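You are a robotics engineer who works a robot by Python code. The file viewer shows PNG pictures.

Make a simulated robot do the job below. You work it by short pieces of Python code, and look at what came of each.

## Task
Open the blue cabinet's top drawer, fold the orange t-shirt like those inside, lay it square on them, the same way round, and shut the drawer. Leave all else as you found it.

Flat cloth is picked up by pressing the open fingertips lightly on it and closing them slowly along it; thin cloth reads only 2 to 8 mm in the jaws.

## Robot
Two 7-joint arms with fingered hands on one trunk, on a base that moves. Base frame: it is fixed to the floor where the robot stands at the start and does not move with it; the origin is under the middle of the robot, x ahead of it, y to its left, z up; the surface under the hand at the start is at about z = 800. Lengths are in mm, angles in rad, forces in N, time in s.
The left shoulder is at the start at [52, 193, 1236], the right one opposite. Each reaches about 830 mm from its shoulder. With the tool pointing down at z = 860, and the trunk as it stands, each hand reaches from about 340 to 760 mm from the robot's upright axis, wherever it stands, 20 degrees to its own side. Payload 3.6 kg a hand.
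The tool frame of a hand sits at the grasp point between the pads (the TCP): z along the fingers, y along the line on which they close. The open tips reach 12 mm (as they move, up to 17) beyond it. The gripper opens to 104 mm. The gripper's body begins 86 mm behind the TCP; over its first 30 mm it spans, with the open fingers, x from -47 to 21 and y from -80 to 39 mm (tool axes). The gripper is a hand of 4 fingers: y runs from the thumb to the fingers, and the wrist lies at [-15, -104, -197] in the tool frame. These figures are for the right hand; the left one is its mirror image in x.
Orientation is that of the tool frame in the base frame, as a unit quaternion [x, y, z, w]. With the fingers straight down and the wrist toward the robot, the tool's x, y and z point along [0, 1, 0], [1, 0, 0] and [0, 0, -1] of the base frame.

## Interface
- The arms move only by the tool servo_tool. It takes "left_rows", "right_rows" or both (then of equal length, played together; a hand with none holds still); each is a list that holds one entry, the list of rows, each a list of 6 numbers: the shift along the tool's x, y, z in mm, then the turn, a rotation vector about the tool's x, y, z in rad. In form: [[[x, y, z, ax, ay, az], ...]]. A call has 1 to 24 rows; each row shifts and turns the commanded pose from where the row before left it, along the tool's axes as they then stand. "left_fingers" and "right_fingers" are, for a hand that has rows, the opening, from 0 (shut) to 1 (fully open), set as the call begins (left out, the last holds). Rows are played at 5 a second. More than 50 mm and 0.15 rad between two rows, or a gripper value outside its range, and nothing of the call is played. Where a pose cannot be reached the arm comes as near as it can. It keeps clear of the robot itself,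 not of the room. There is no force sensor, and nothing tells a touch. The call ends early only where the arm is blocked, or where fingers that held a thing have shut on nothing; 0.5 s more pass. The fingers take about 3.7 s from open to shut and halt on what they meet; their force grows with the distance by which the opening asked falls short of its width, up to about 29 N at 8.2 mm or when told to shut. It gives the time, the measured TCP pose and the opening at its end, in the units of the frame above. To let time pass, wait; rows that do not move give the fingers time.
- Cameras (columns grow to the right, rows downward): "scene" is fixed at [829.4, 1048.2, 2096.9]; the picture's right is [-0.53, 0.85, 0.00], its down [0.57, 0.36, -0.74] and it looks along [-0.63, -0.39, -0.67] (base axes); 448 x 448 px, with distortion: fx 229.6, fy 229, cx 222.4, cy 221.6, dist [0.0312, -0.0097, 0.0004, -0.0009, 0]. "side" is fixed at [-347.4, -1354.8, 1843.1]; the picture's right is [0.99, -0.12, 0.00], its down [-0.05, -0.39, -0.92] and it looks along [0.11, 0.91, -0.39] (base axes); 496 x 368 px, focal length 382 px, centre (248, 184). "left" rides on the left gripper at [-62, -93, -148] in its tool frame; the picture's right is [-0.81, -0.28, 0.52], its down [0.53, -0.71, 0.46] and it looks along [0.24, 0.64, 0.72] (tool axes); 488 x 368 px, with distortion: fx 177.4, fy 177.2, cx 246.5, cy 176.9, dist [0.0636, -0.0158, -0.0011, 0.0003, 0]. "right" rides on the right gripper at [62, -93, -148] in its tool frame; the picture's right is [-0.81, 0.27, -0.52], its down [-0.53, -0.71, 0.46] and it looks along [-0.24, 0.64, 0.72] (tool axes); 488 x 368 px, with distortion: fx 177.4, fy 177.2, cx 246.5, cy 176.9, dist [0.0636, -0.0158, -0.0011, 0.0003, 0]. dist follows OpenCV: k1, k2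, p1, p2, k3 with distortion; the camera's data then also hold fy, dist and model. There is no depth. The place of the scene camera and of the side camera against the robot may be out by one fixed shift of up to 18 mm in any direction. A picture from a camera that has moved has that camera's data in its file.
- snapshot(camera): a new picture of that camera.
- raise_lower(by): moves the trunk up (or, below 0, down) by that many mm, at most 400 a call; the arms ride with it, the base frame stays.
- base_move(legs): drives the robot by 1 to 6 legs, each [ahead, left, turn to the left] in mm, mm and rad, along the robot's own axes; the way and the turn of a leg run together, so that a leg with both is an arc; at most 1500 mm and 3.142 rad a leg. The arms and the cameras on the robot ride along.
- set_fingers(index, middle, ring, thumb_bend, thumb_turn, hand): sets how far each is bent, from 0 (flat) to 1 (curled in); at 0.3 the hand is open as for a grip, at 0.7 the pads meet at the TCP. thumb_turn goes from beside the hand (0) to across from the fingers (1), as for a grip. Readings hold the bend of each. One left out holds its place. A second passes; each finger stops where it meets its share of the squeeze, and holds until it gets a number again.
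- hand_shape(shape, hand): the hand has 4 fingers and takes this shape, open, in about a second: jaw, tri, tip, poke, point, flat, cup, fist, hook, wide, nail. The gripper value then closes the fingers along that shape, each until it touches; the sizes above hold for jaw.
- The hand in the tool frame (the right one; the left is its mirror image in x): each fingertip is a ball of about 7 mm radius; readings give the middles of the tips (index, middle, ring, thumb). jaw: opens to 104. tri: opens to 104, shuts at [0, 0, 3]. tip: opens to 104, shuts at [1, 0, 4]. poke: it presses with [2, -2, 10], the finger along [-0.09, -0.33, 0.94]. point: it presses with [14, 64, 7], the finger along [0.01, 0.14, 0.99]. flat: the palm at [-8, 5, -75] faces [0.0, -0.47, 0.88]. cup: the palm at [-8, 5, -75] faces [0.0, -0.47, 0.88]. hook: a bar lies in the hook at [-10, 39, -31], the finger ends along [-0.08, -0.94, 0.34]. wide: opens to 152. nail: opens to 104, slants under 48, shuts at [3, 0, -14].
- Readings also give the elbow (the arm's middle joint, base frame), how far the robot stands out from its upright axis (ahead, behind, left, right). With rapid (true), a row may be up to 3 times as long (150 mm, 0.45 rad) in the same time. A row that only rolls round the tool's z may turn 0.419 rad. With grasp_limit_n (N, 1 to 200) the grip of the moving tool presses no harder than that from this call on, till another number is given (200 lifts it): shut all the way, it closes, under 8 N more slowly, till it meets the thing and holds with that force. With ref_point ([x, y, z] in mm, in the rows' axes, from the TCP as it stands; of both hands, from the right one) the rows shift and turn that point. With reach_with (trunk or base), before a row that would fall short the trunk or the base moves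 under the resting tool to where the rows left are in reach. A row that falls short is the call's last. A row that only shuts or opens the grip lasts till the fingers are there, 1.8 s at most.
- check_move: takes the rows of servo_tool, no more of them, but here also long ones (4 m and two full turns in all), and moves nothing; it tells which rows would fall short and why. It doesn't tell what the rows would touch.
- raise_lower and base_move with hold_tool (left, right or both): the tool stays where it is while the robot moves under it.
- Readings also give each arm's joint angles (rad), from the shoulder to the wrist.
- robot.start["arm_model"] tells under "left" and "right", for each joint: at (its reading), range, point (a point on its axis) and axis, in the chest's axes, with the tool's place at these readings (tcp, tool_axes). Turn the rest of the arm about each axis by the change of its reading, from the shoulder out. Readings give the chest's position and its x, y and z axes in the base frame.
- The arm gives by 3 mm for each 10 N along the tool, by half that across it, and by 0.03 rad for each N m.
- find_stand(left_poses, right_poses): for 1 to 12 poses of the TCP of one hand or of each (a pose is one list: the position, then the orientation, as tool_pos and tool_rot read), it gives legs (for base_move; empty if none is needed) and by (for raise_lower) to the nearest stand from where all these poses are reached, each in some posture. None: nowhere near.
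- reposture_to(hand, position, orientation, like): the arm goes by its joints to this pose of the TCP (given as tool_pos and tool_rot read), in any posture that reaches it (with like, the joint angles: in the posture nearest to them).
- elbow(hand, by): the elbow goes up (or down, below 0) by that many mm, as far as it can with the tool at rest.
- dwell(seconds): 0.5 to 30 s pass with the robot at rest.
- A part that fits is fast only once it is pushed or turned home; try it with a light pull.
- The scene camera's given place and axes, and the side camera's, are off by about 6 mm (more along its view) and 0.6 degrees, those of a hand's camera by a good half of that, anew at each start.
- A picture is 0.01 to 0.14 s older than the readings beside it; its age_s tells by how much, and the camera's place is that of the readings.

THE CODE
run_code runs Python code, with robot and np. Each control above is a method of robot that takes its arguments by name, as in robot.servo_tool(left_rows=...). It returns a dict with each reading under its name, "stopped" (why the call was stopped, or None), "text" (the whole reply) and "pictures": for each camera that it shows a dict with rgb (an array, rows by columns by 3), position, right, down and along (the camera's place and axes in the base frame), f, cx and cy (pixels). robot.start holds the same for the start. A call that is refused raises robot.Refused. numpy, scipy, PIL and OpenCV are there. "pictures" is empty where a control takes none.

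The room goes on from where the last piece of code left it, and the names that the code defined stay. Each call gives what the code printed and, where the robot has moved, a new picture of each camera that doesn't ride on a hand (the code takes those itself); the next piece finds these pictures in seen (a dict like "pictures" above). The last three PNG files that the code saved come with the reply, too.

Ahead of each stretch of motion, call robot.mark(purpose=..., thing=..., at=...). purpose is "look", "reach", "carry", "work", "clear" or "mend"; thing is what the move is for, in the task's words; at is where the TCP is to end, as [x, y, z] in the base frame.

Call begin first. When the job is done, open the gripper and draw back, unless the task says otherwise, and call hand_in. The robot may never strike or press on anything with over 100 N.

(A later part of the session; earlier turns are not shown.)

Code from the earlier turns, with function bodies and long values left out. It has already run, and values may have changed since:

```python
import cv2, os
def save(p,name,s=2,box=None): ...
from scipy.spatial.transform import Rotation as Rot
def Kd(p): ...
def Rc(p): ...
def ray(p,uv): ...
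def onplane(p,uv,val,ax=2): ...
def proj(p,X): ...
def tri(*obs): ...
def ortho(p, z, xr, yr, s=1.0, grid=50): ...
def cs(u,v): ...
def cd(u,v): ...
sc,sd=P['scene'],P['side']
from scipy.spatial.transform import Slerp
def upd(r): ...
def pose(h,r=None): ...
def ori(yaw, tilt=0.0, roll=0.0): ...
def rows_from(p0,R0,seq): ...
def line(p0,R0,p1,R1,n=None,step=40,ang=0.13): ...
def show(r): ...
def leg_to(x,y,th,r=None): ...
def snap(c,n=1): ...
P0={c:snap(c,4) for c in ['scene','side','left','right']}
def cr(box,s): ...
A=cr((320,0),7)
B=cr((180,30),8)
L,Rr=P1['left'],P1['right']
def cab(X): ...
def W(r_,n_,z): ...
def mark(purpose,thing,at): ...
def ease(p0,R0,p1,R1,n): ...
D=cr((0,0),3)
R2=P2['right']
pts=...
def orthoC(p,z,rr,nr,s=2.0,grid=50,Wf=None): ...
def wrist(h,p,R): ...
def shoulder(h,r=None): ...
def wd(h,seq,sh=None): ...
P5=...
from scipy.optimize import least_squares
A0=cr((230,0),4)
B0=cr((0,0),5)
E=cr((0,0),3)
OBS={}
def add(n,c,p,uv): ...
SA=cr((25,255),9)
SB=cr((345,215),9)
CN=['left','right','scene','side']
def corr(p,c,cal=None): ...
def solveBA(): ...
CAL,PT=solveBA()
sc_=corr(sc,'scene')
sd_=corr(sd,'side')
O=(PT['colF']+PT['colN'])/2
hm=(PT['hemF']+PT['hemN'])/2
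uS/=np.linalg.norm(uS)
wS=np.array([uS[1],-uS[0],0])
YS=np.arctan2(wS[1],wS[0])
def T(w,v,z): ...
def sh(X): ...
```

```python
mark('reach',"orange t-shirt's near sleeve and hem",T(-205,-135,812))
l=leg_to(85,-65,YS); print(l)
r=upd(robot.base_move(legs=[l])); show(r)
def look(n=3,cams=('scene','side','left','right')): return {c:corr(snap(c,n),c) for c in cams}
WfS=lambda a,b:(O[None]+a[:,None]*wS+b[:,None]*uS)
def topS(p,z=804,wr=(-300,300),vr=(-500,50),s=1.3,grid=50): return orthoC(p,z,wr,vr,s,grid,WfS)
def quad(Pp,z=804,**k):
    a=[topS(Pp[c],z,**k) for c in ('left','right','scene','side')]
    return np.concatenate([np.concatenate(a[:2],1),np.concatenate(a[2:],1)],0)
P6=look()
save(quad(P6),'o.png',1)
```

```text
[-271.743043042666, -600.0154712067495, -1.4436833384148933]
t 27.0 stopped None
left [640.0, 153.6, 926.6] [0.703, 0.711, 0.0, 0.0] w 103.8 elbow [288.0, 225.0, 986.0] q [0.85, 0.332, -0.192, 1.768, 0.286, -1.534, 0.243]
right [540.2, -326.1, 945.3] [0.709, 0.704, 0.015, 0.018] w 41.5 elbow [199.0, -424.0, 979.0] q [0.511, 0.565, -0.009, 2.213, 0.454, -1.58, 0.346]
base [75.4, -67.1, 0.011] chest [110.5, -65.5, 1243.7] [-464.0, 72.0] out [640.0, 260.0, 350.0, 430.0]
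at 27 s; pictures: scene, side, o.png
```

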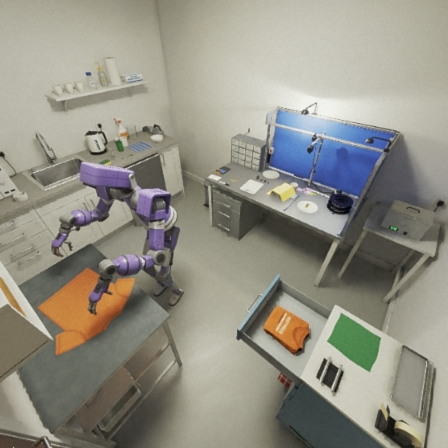

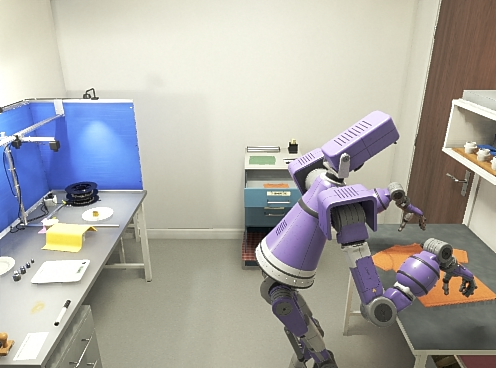

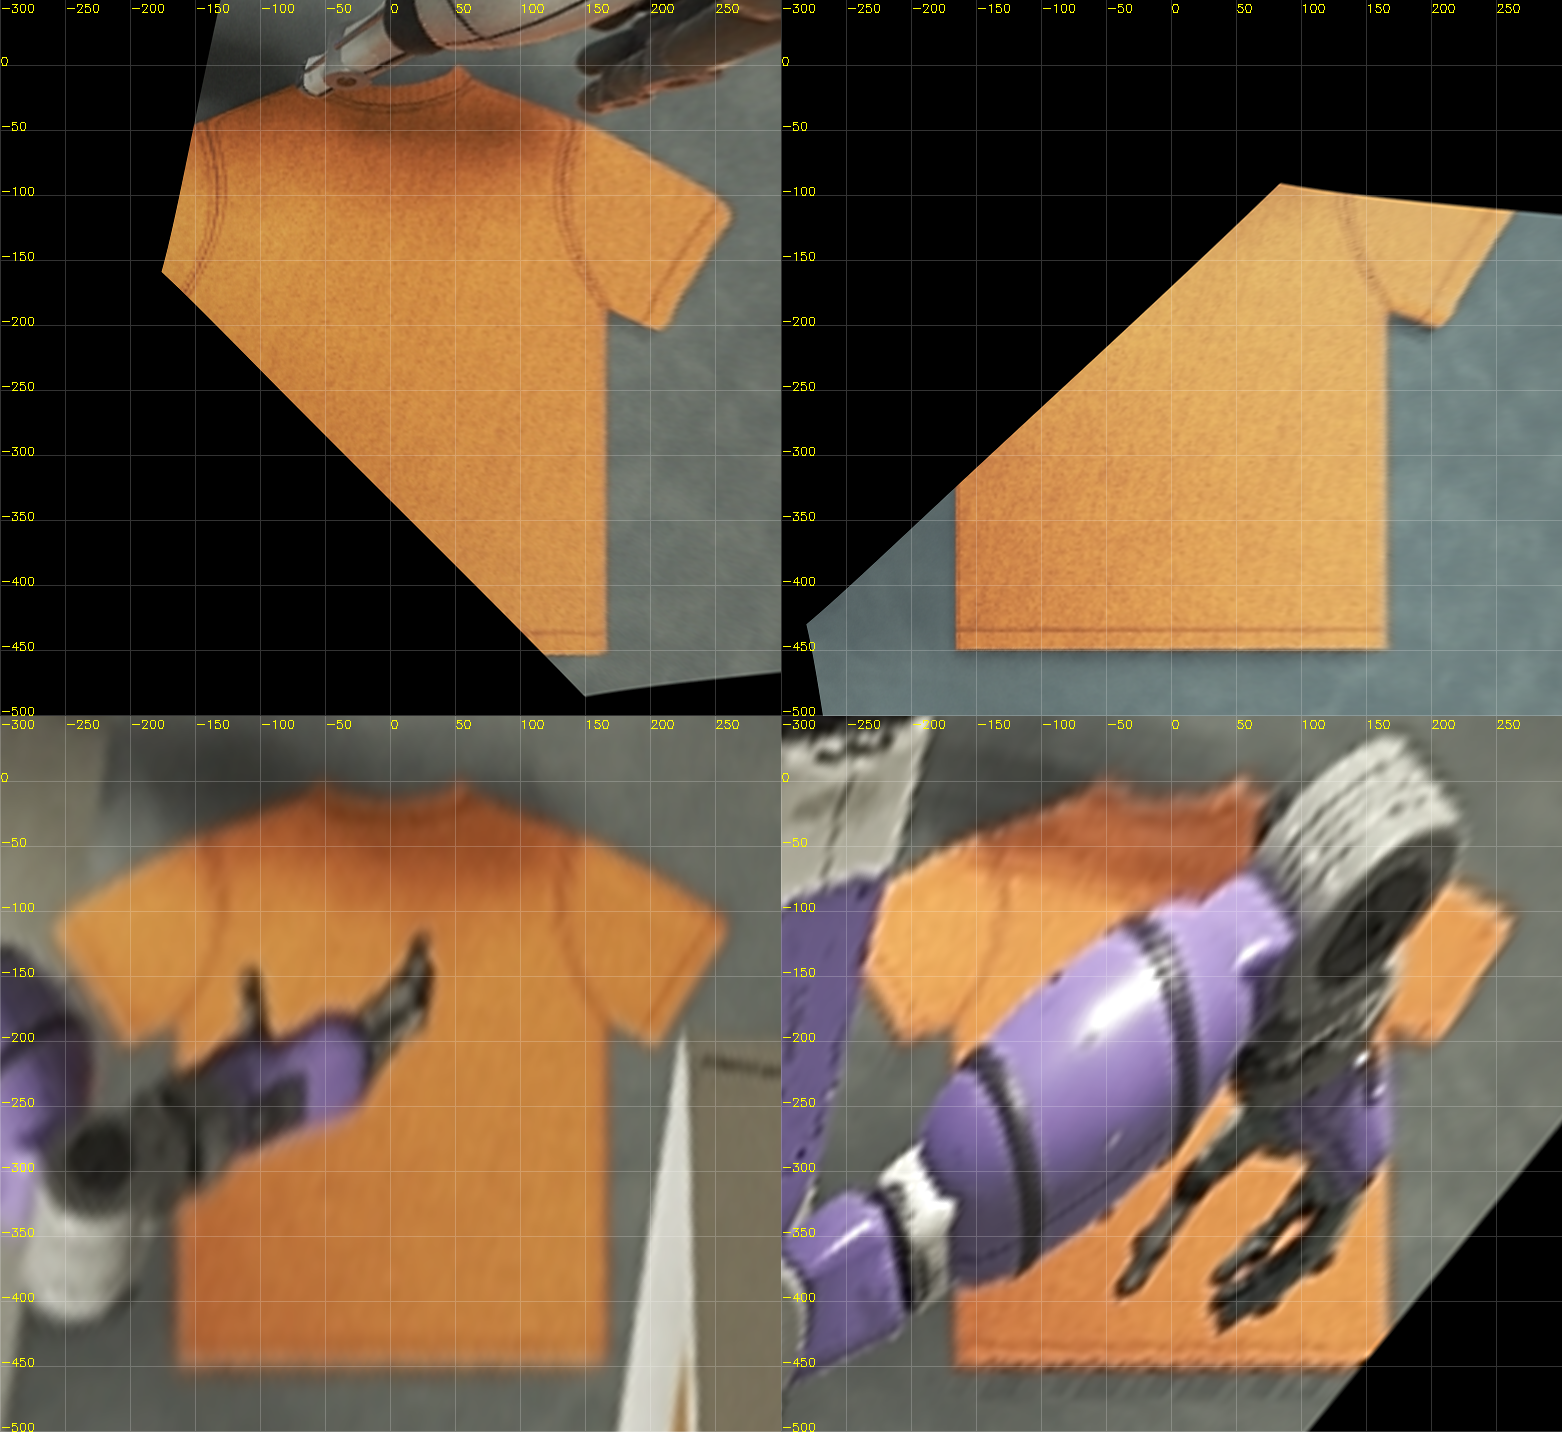

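```python
CMD={}
def go(left=None,right=None,lf=None,rf=None,fresh=False,check=True,**kw):
    a={}
    for h,seq in (('left',left),('right',right)):
        if seq is None: continue
        p,R=pose(h) if (fresh or h not in CMD) else CMD[h]
        a[h+'_rows']=[rows_from(p,R,seq)]
    if check:
        t=robot.check_move(**a)['text']
        if 'fall short' in t: print(t); raise RuntimeError('out of reach')
    if lf is not None: a['left_fingers']=lf
    if rf is not None: a['right_fingers']=rf
    r=upd(robot.servo_tool(**a,**kw))
    for h,seq in (('left',left),('right',right)):
        if seq is None: continue
        CMD[h]=(np.array(seq[-1][0],float),seq[-1][1])
        p,R=pose(h)
        print(h,'at',sh(p),'err',(p-CMD[h][0]).round(1),'rot err',(R*CMD[h][1].inv()).as_rotvec().round(3),'w',r[h+'_gripper_width'],r[h+'_fingertips'])
    print('t',r['t'],'stopped',r['stopped'])
    return r
def bez(p0,R0,c,p1,R1,n,easing=True):
    p0,c,p1=[np.array(v,float) for v in (p0,c,p1)]; sl=Slerp([0,1],Rot.concatenate([R0,R1]))
    t=np.arange(1,n+1)/n
    if easing: t=np.minimum(0.4*t+0.6*(3*t*t-2*t**3),1)
    return [((1-a)**2*p0+2*a*(1-a)*c+a*a*p1,sl(a)) for a in t]
R0=ori(YS,0.03)
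gl=T(-203,-145,823); gr=T(-139,-418,823)
pl,Rl=pose('left'); pr,Rr_=pose('right')
mark('reach',"orange t-shirt's near sleeve and hem corner",gl)
r=go(bez(pl,Rl,gl+[35,0,60],gl,R0,12),bez(pr,Rr_,gr+[0,0,70],gr,R0,12),0.41,0.36,fresh=True)
P7=look()
save(np.concatenate([P7['left']['rgb'],P7['right']['rgb']],0),'hands.png',2)
```

```text
left at [-202.7 -145.7  823.1] err [ 0.3 -0.7  0.1] rot err [-0.002  0.003 -0.005] w 41.2 [[-5.5, 29.0, 3.5], [10.8, 27.6, 4.2], [27.9, 29.6, -0.2], [0.5, -28.9, 2.7]]
right at [-138.8 -418.1  822.8] err [ 0.2 -0.  -0.2] rot err [-0.003 -0.004 -0.002] w 37.2 [[6.6, 26.2, 3.7], [-11.3, 25.3, 4.8], [-28.0, 25.3, -0.7], [-0.1, -26.7, 2.2]]
t 29.8 stopped None
at 30 s; pictures: scene, side, hands.png
```

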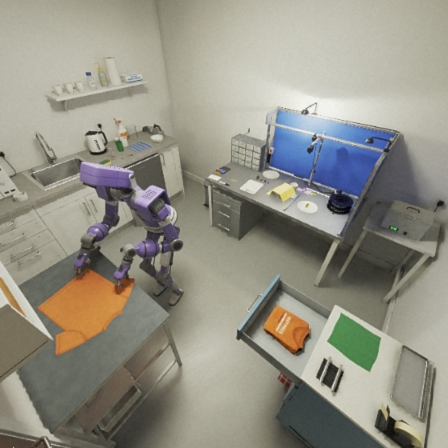

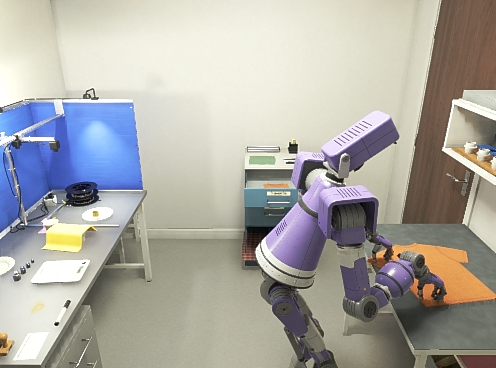

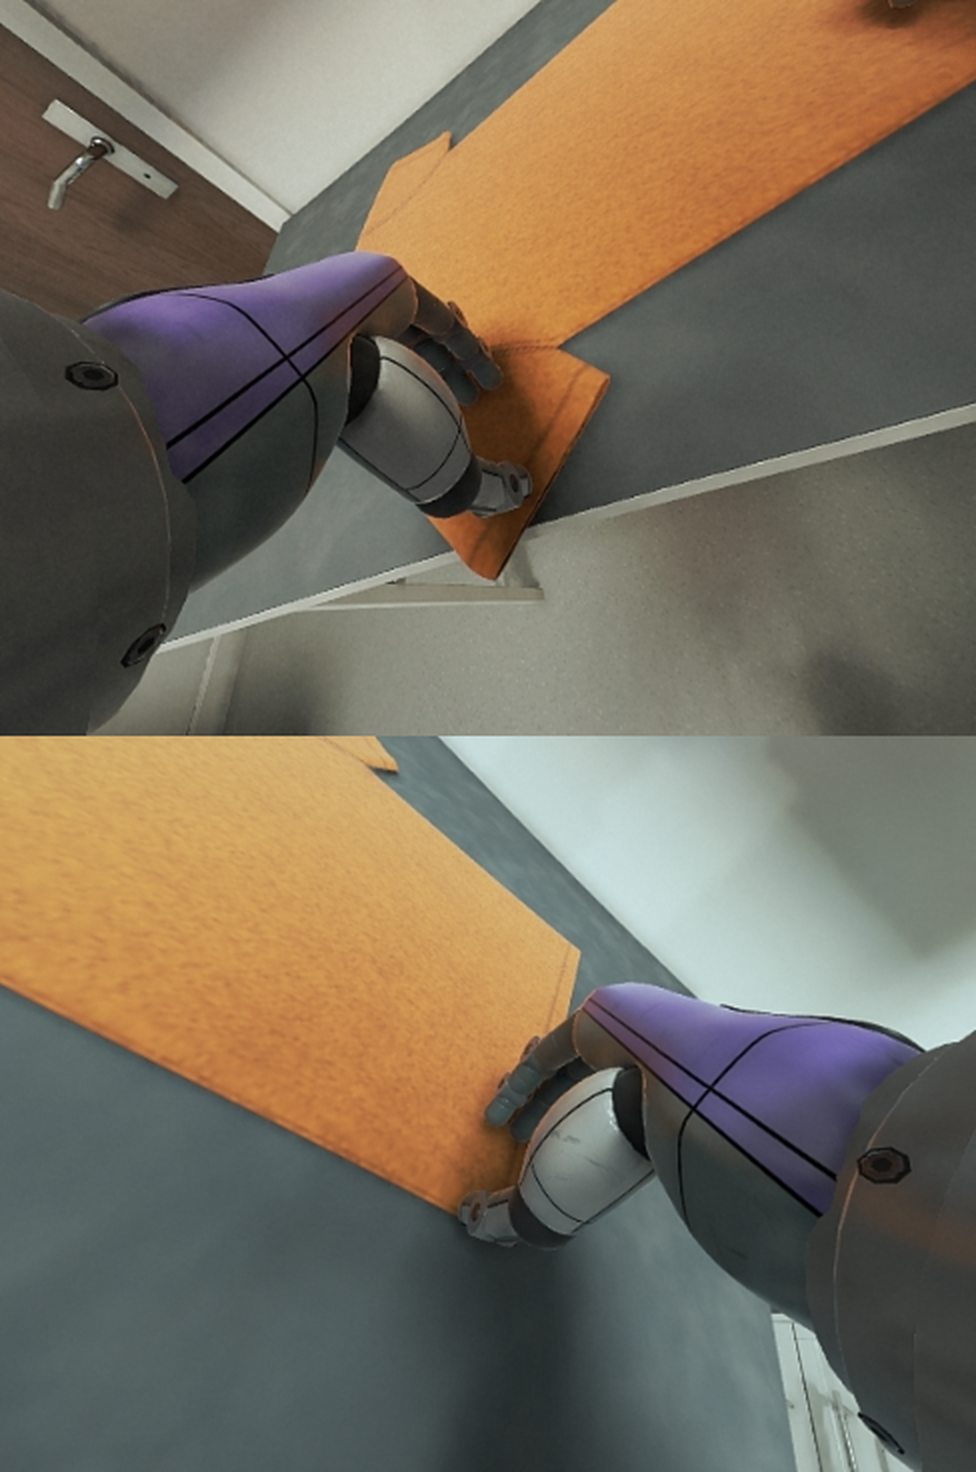

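```python
H2=cr((0,0),2)
print('cuffNb',tri((P7['left'],H2(610,376)),(corr(P0['right'],'right'),B0(610,688))), 'pit',tri((P7['left'],H2(560,347)),(corr(P0['right'],'right'),B0(638,600))))
def plane_from(p,a,b):
    o,v1=ray(p,a); o,v2=ray(p,b); n=np.cross(v1,v2); return o,n/np.linalg.norm(n)
for z in (796,800,804):
    print(z,[sh(onplane(P7['left'],H2(*a),z)) for a in [(560,519),(950,410)]],[sh(onplane(corr(P0['right'],'right'),B0(*a),z)) for a in [(215,648),(810,1044)]],[sh(onplane(P6['right'],(0,0),z))][:0])
gl=T(-203,-145,813.5); gr=T(-139,-418,813.5)
mark('reach',"press the fingertips on the t-shirt",gl)
r=go([(gl+[0,0,3],R0),(gl,R0)],[(gr+[0,0,3],R0),(gr,R0)])
P8=look(2,('left','right'))
save(np.concatenate([P8['left']['rgb'][130:310,170:350],P8['right']['rgb'][130:310,170:350]],1),'hands.png',4)
```

```text
cuffNb (array([459.2,   6.3, 811.1]), [0.1, 0.1]) pit (array([491.2,  21. , 810.9]), [1.2, 1.2])
796 [array([-248.1, -151. ,  796. ]), array([-268.5, -286. ,  796. ])] [array([-243.6, -133.7,  796. ]), array([-270.6, -307.4,  796. ])] []
800 [array([-249.2, -152.3,  800. ]), array([-269.2, -284.1,  800. ])] [array([-245.4, -136.3,  800. ]), array([-272. , -307.5,  800. ])] []
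804 [array([-250.4, -153.6,  804. ]), array([-269.8, -282.2,  804. ])] [array([-247.3, -138.9,  804. ]), array([-273.5, -307.6,  804. ])] []
left at [-202.6 -145.7  814.2] err [ 0.4 -0.7  0.7] rot err [0.001 0.    0.001] w 41.5 [[-5.5, 29.0, 3.5], [10.8, 27.6, 4.2], [27.9, 29.6, -0.2], [1.0, -29.8, 2.8]]
right at [-138.5 -418.2  813.9] err [ 0.5 -0.1  0.4] rot err [-0.003 -0.004 -0.002] w 37.2 [[6.6, 26.2, 3.7], [-11.3, 25.3, 4.8], [-28.0, 25.3, -0.7], [-0.1, -26.7, 2.2]]
t 30.7 stopped None
at 31 s; pictures: scene, side, hands.png
```

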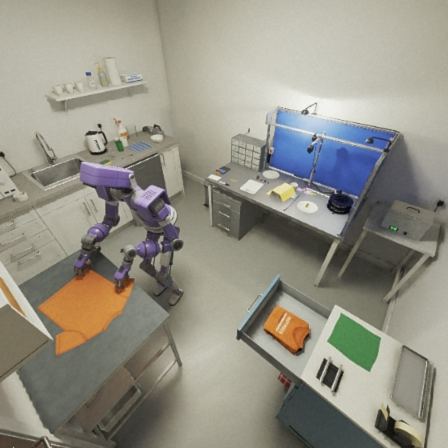

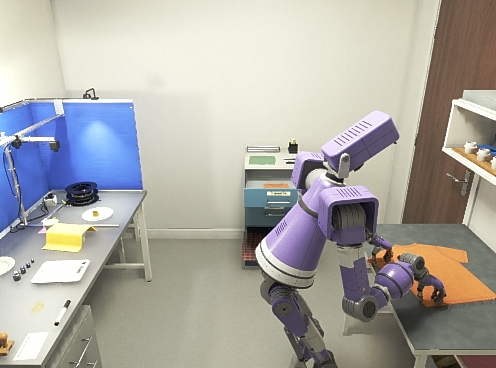

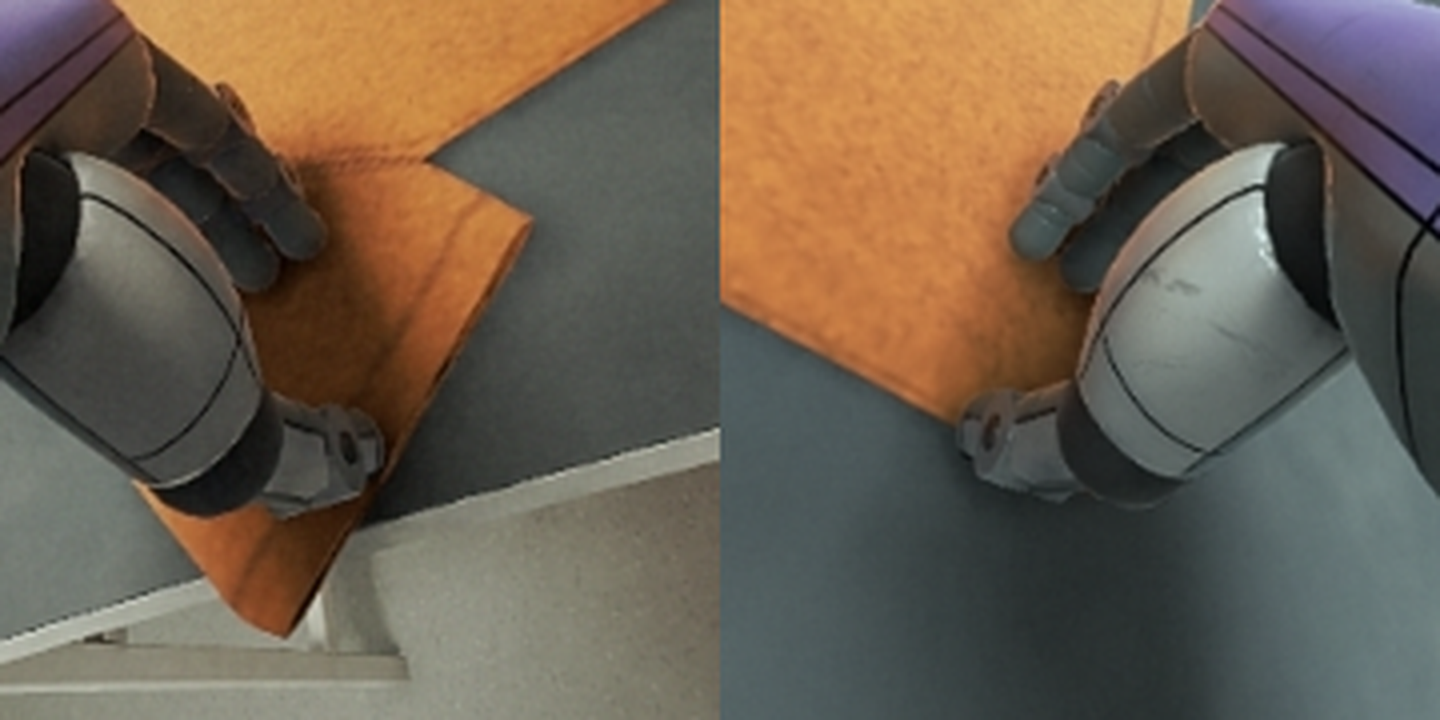

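```python
mark('work',"pinch the t-shirt's near edge",T(-185,-145,812))
sl_=[(T(-203+d,-145,812),R0) for d in (1,4,7,10,13,16,18,18)]
sr_=[(T(-139+d,-418,812),R0) for d in (1,4,7,10,13,16,16,16)]
r=go(sl_,sr_,0.0,0.0)
P8=look(2,('left','right'))
def zoomhands(Pp,s=4): save(np.concatenate([Pp['left']['rgb'][110:310,160:360],Pp['right']['rgb'][110:310,130:330]],1),'zoom.png',s)
zoomhands(P8)
save(np.concatenate([P8['left']['rgb'],P8['right']['rgb']],1),'hands.png',1.6)
```

```text
left at [-185.2 -145.3  812.7] err [-0.2 -0.3  0.7] rot err [0.002 0.002 0.001] w 3.8 [[-6.7, -1.3, 2.4], [10.2, -0.7, 1.8], [26.8, -0.3, 1.3], [0.2, -15.4, 1.7]]
right at [-123.  -417.8  813.5] err [-0.   0.2  1.5] rot err [-0.002 -0.003 -0.002] w 0.0 [[7.1, 2.7, 3.7], [-9.6, 3.0, 3.8], [-28.1, -0.1, 0.7], [-0.9, -7.0, 2.6]]
t 32.8 stopped None
at 33 s; pictures: scene, side, zoom.png, hands.png
```

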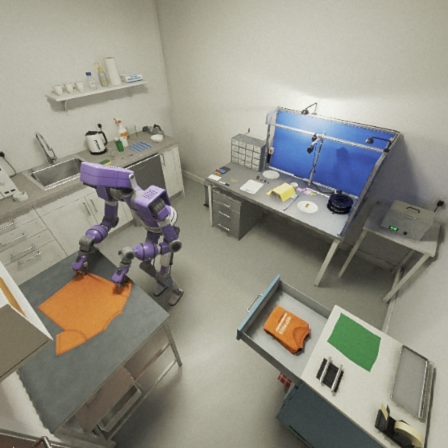

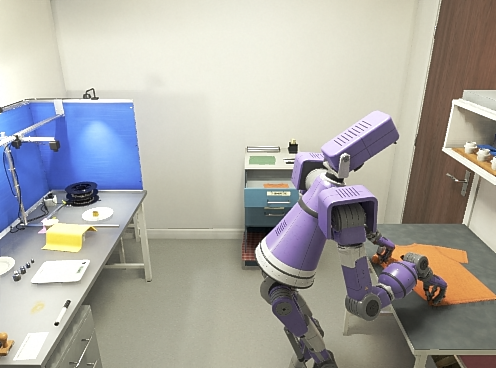

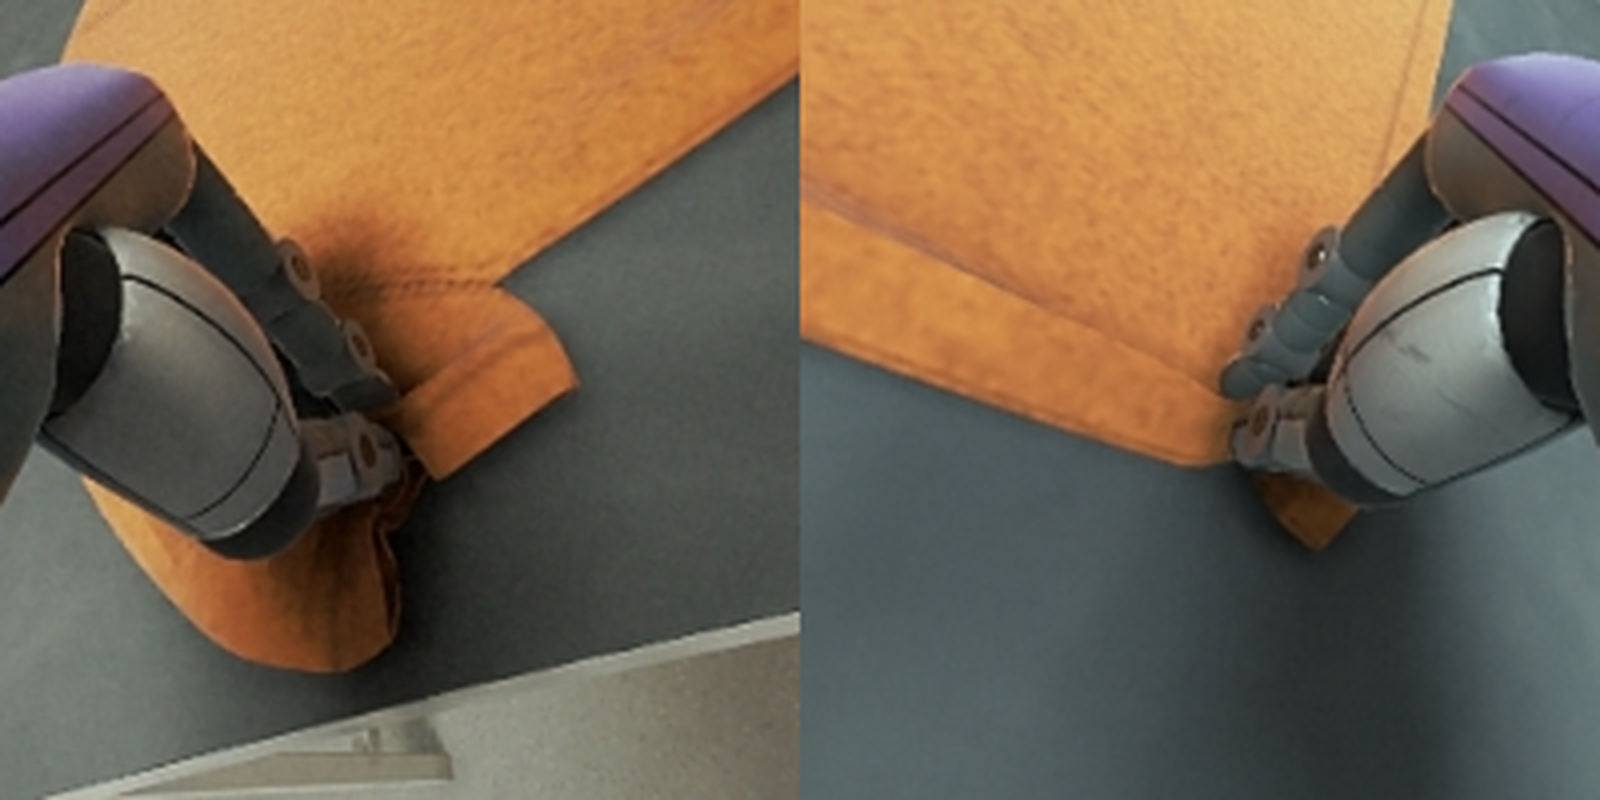

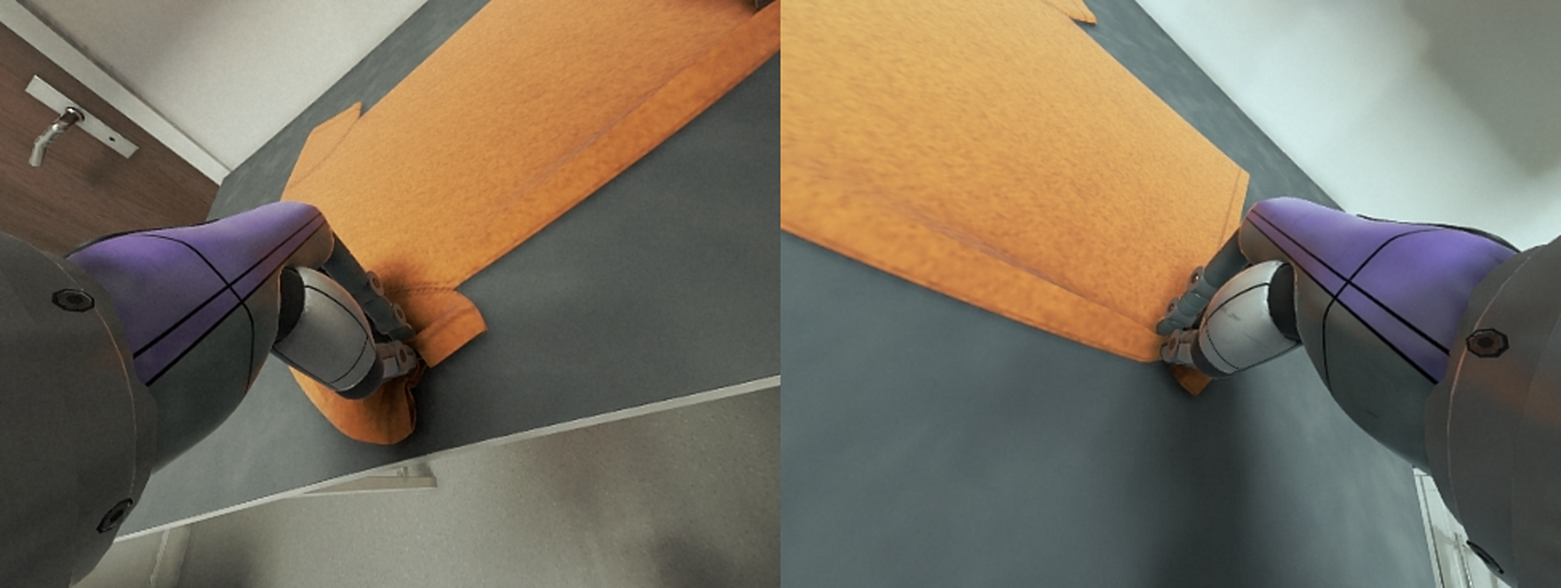

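```python
def arc(w0,w1,h,v,ths,z0=813,dz=10,R=None):
    return [(T((w0+w1)/2+(w0-w1)/2*np.cos(t),v,z0+h*np.sin(t)+dz*t/np.pi),R or R0) for t in ths]
ths=np.array([0.1,0.28,0.5,0.72,0.94,1.15,1.3])
mark('work',"fold the t-shirt's near side in",T(15,-145,823))
r=go(arc(-185,15,84,-145,ths),arc(-123,-58,38,-418,ths))
P9=look(2)
zoomhands(P9)
save(np.concatenate([P9['left']['rgb'],P9['right']['rgb']],1),'hands.png',1.6)
save(np.concatenate([cv2.resize(P9['scene']['rgb'][250:360,25:150],None,fx=6,fy=6,interpolation=cv2.INTER_CUBIC),cv2.resize(P9['side']['rgb'][215:325,345:496],None,fx=6,fy=6,interpolation=cv2.INTER_CUBIC)],1),'fix.png',1)
```

```text
left at [-111.4 -145.   898. ] err [ 0.3  0.  -0.1] rot err [0.002 0.002 0.001] w 0.0 [[-6.0, 0.4, 2.9], [10.7, -2.9, 3.6], [26.8, -0.3, 1.3], [-0.7, -12.3, 2.4]]
right at [ -98.9 -418.5  853.9] err [ 0.3 -0.5  0.1] rot err [-0.003 -0.004 -0.002] w 0.0 [[7.1, 2.7, 3.7], [-12.0, 3.1, 3.6], [-28.1, -0.1, 0.7], [-0.9, -7.0, 2.6]]
t 35.1 stopped None
at 38 s; pictures: scene, side, zoom.png, hands.png, fix.png
```

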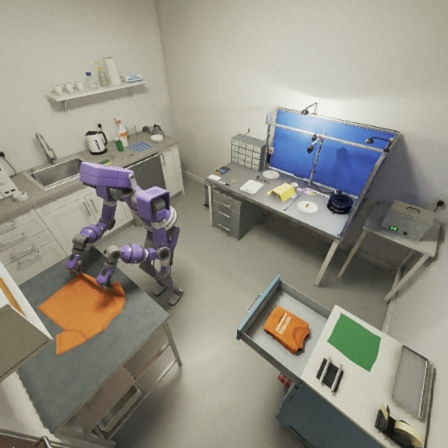

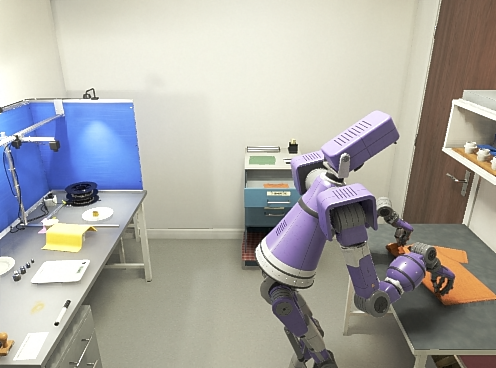

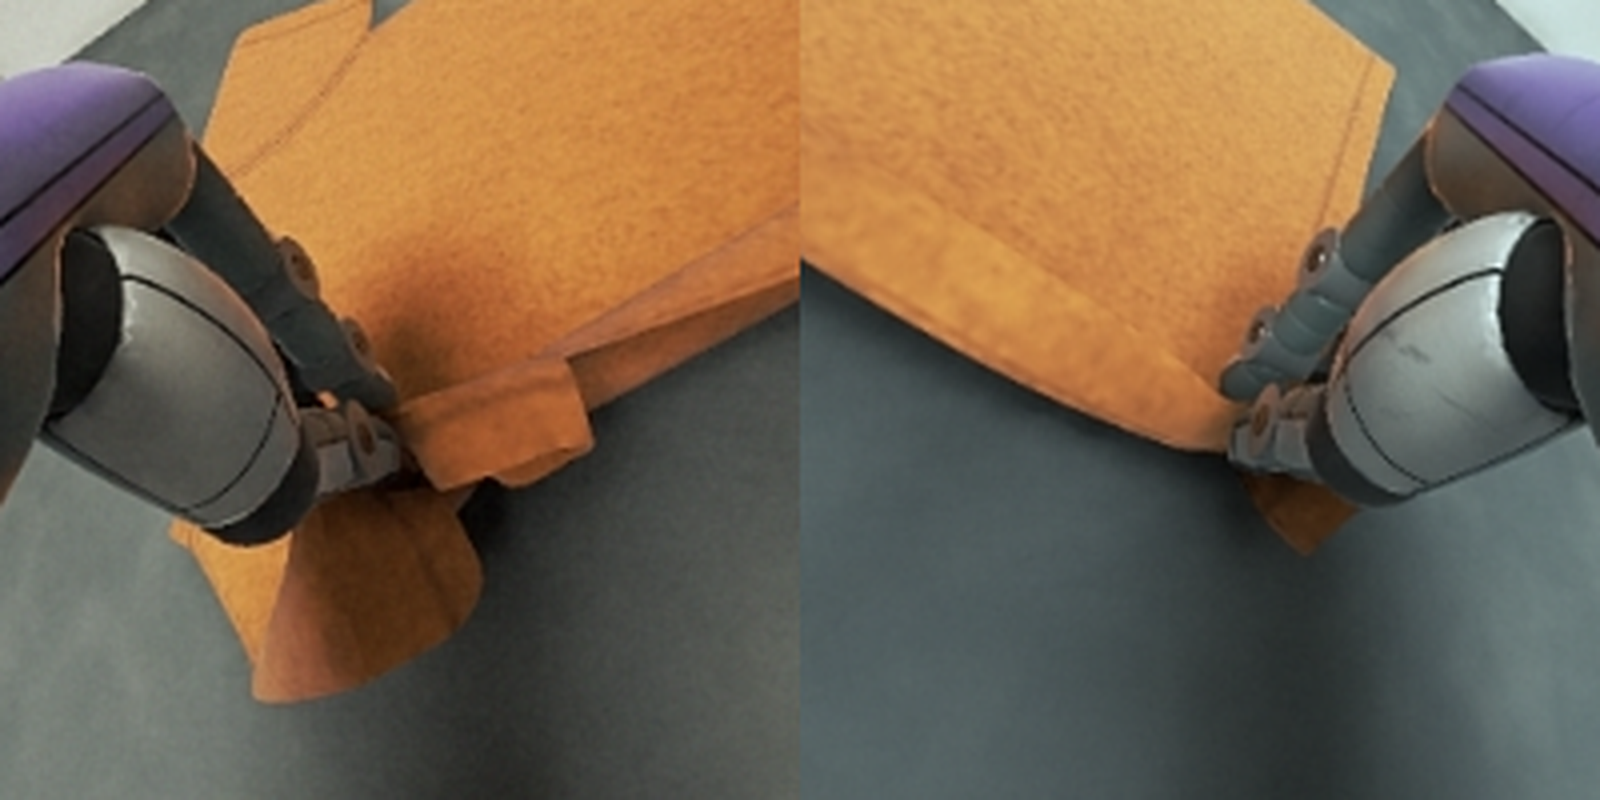

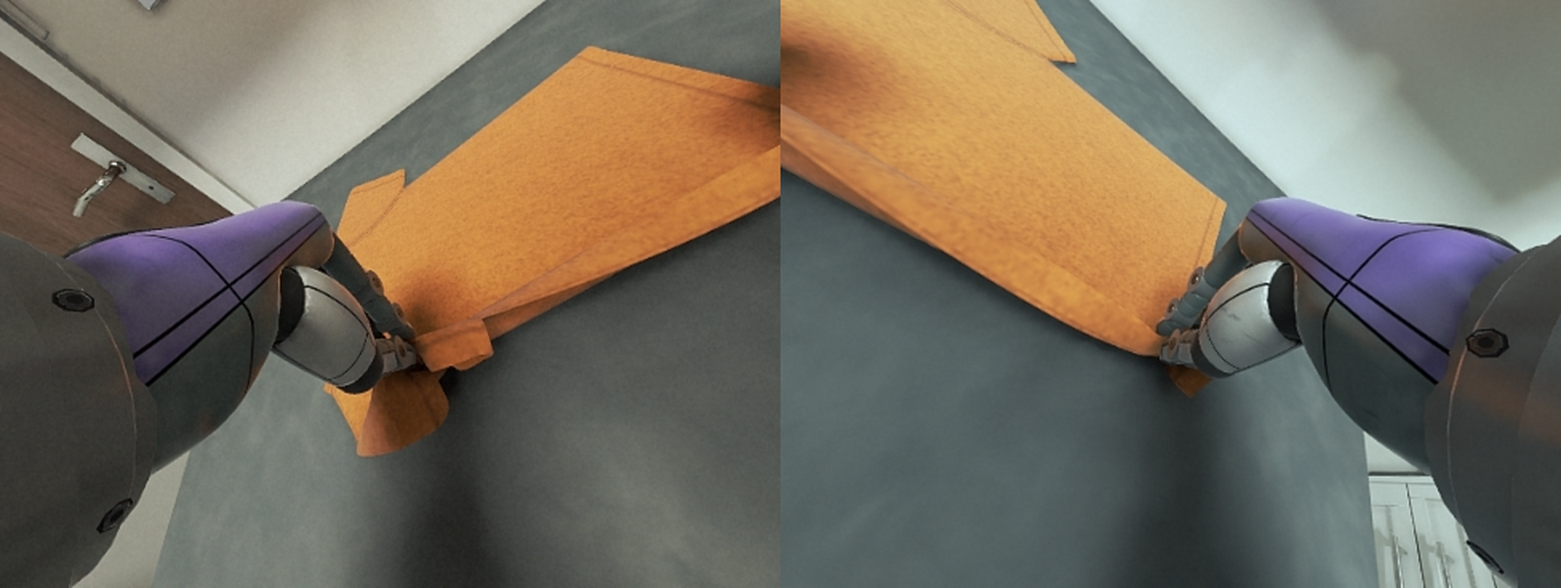

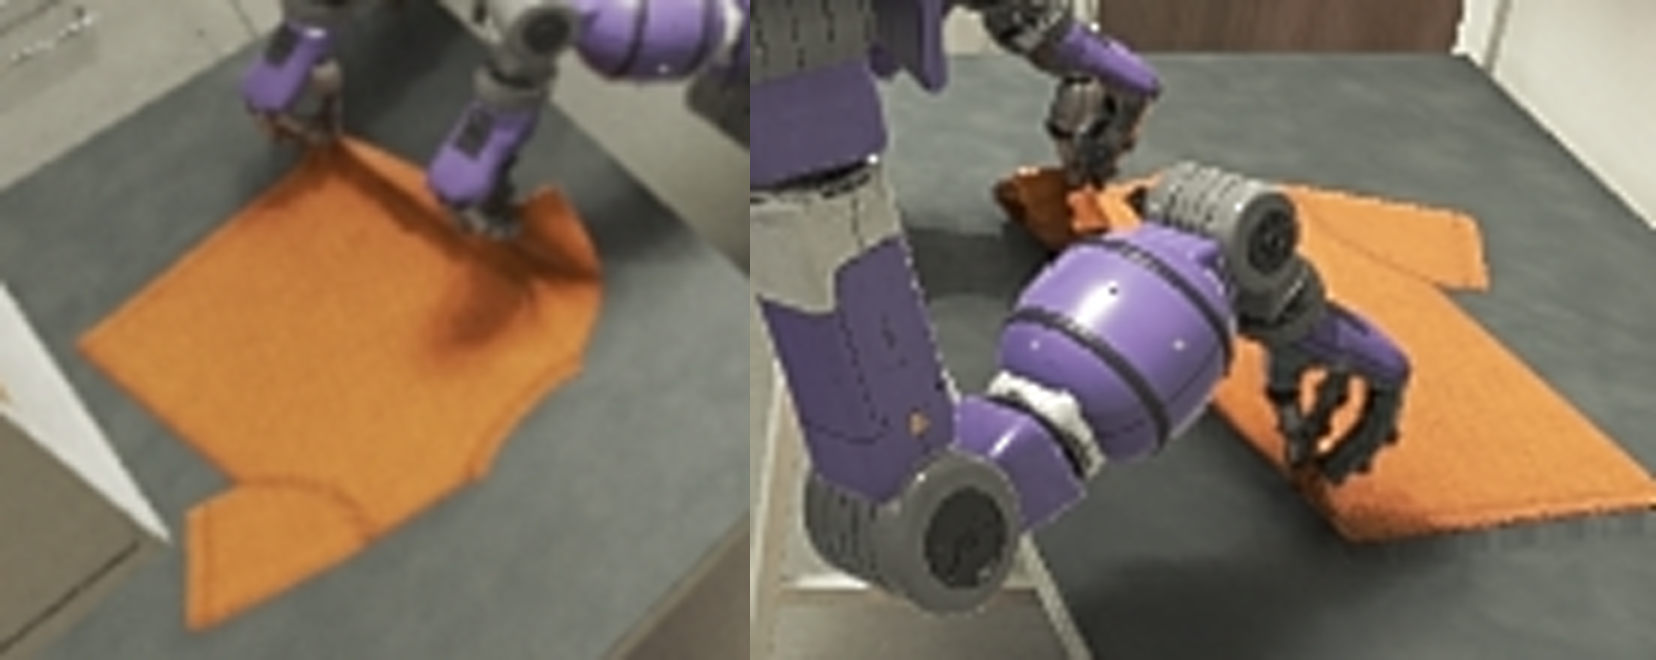

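```python
save(quad(P9),'o.png',1)
```

```text
at 38 s; pictures: o.png
```

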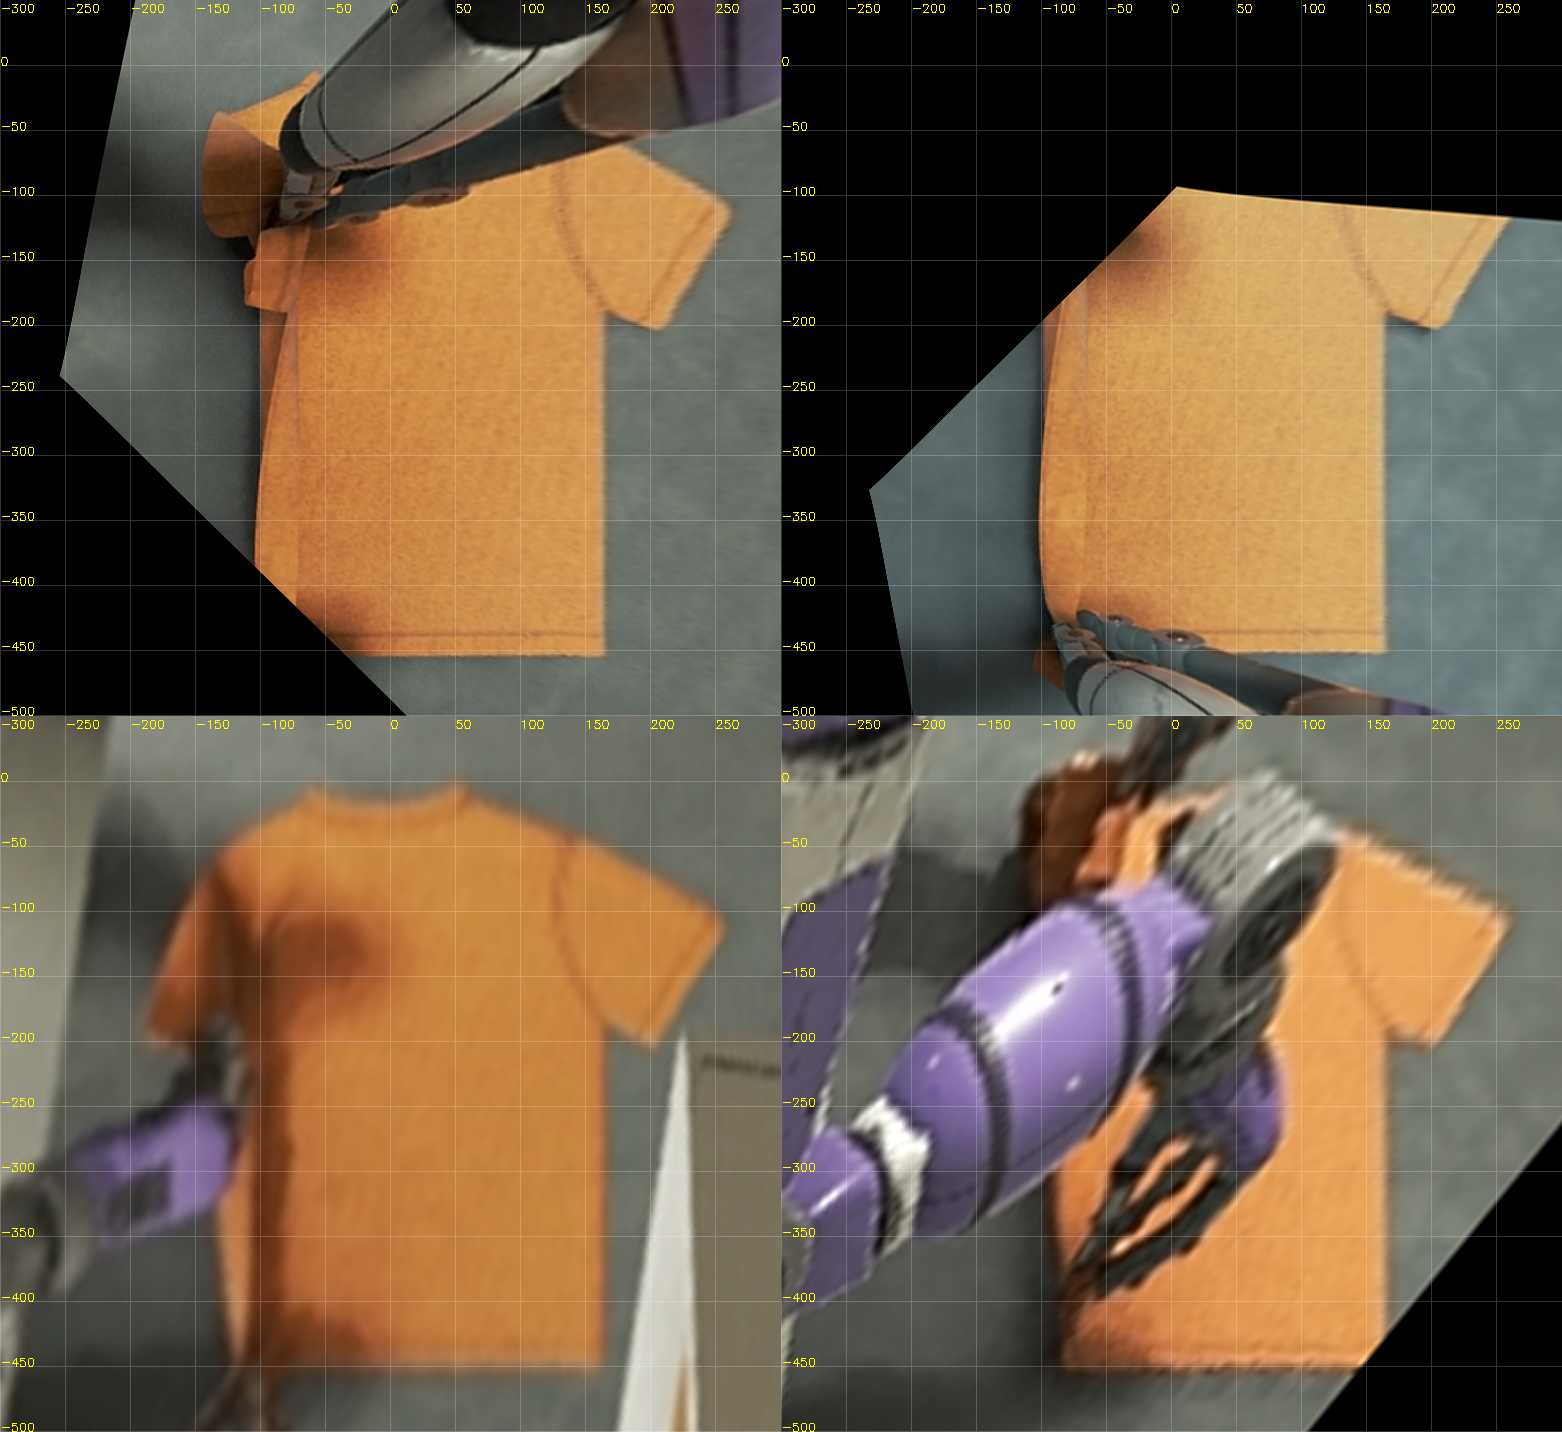

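```python
Lw=[(-96,900,-0.03,-0.03),(-74,900,-0.12,-0.08),(-50,895,-0.21,-0.14),(-27,884,-0.3,-0.2),(-7,869,-0.38,-0.26),(9,853,-0.45,-0.31),(19,840,-0.5,-0.35),(22,833,-0.5,-0.35)]
Rw=[(-93,857,-0.03),(-84,859,-0.12),(-75,858,-0.21),(-66,855,-0.3),(-58,849,-0.38),(-52,842,-0.45),(-49,835,-0.5),(-48,831,-0.5)]
sl_=[(T(w,-145,z),ori(YS+y,t)) for w,z,t,y in Lw]
sr_=[(T(w,-418,z),ori(YS,t)) for w,z,t in Rw]
print(wd('left',sl_),wd('right',sr_))
r=go(sl_,sr_); show(r)
P10=look(2)
def fixed(Pp): save(np.concatenate([cv2.resize(Pp['scene']['rgb'][250:360,25:150],None,fx=6,fy=6,interpolation=cv2.INTER_CUBIC),cv2.resize(Pp['side']['rgb'][215:325,345:496],None,fx=6,fy=6,interpolation=cv2.INTER_CUBIC)],1),'fix.png',1)
def hands(Pp,s=2): save(np.concatenate([Pp['left']['rgb'],Pp['right']['rgb']],0),'hands.png',s)
hands(P10); fixed(P10); save(quad(P10,808),'o.png',1)
```

```text
[371, 406, 447, 491, 531, 566, 591, 596] [394, 414, 438, 464, 489, 511, 527, 529]
left at [  21.6 -145.4  832.8] err [-0.4 -0.4 -0.2] rot err [-0.004 -0.001 -0.   ] w 0.0 [[-6.8, 0.5, 4.0], [10.7, -2.9, 3.6], [26.8, -0.3, 1.3], [-1.3, -11.0, 1.4]]
right at [ -48.1 -418.4  830.9] err [-0.1 -0.4 -0.1] rot err [0.004 0.    0.001] w 0.0 [[7.1, 2.7, 3.7], [-12.0, 3.1, 3.6], [-28.1, -0.1, 0.7], [-0.9, -7.0, 2.6]]
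t 45.1 stopped None
t 45.1 stopped None
left [684.9, 72.3, 832.8] [0.787, 0.566, -0.145, -0.199] w 0.0 elbow [410.0, 129.0, 1102.0] q [1.417, 0.038, -0.503, 0.515, 0.473, -1.356, -0.133]
right [622.7, -202.5, 830.9] [0.675, 0.695, -0.176, -0.174] w 0.0 elbow [354.0, -311.0, 1022.0] q [1.091, 0.222, -0.492, 1.194, 0.44, -1.632, 0.342]
base [75.3, -67.2, 0.011] chest [110.4, -65.9, 1243.8] [-464.0, 72.0] out [690.0, 260.0, 260.0, 320.0]
at 48 s; pictures: scene, side, hands.png, fix.png, o.png
```

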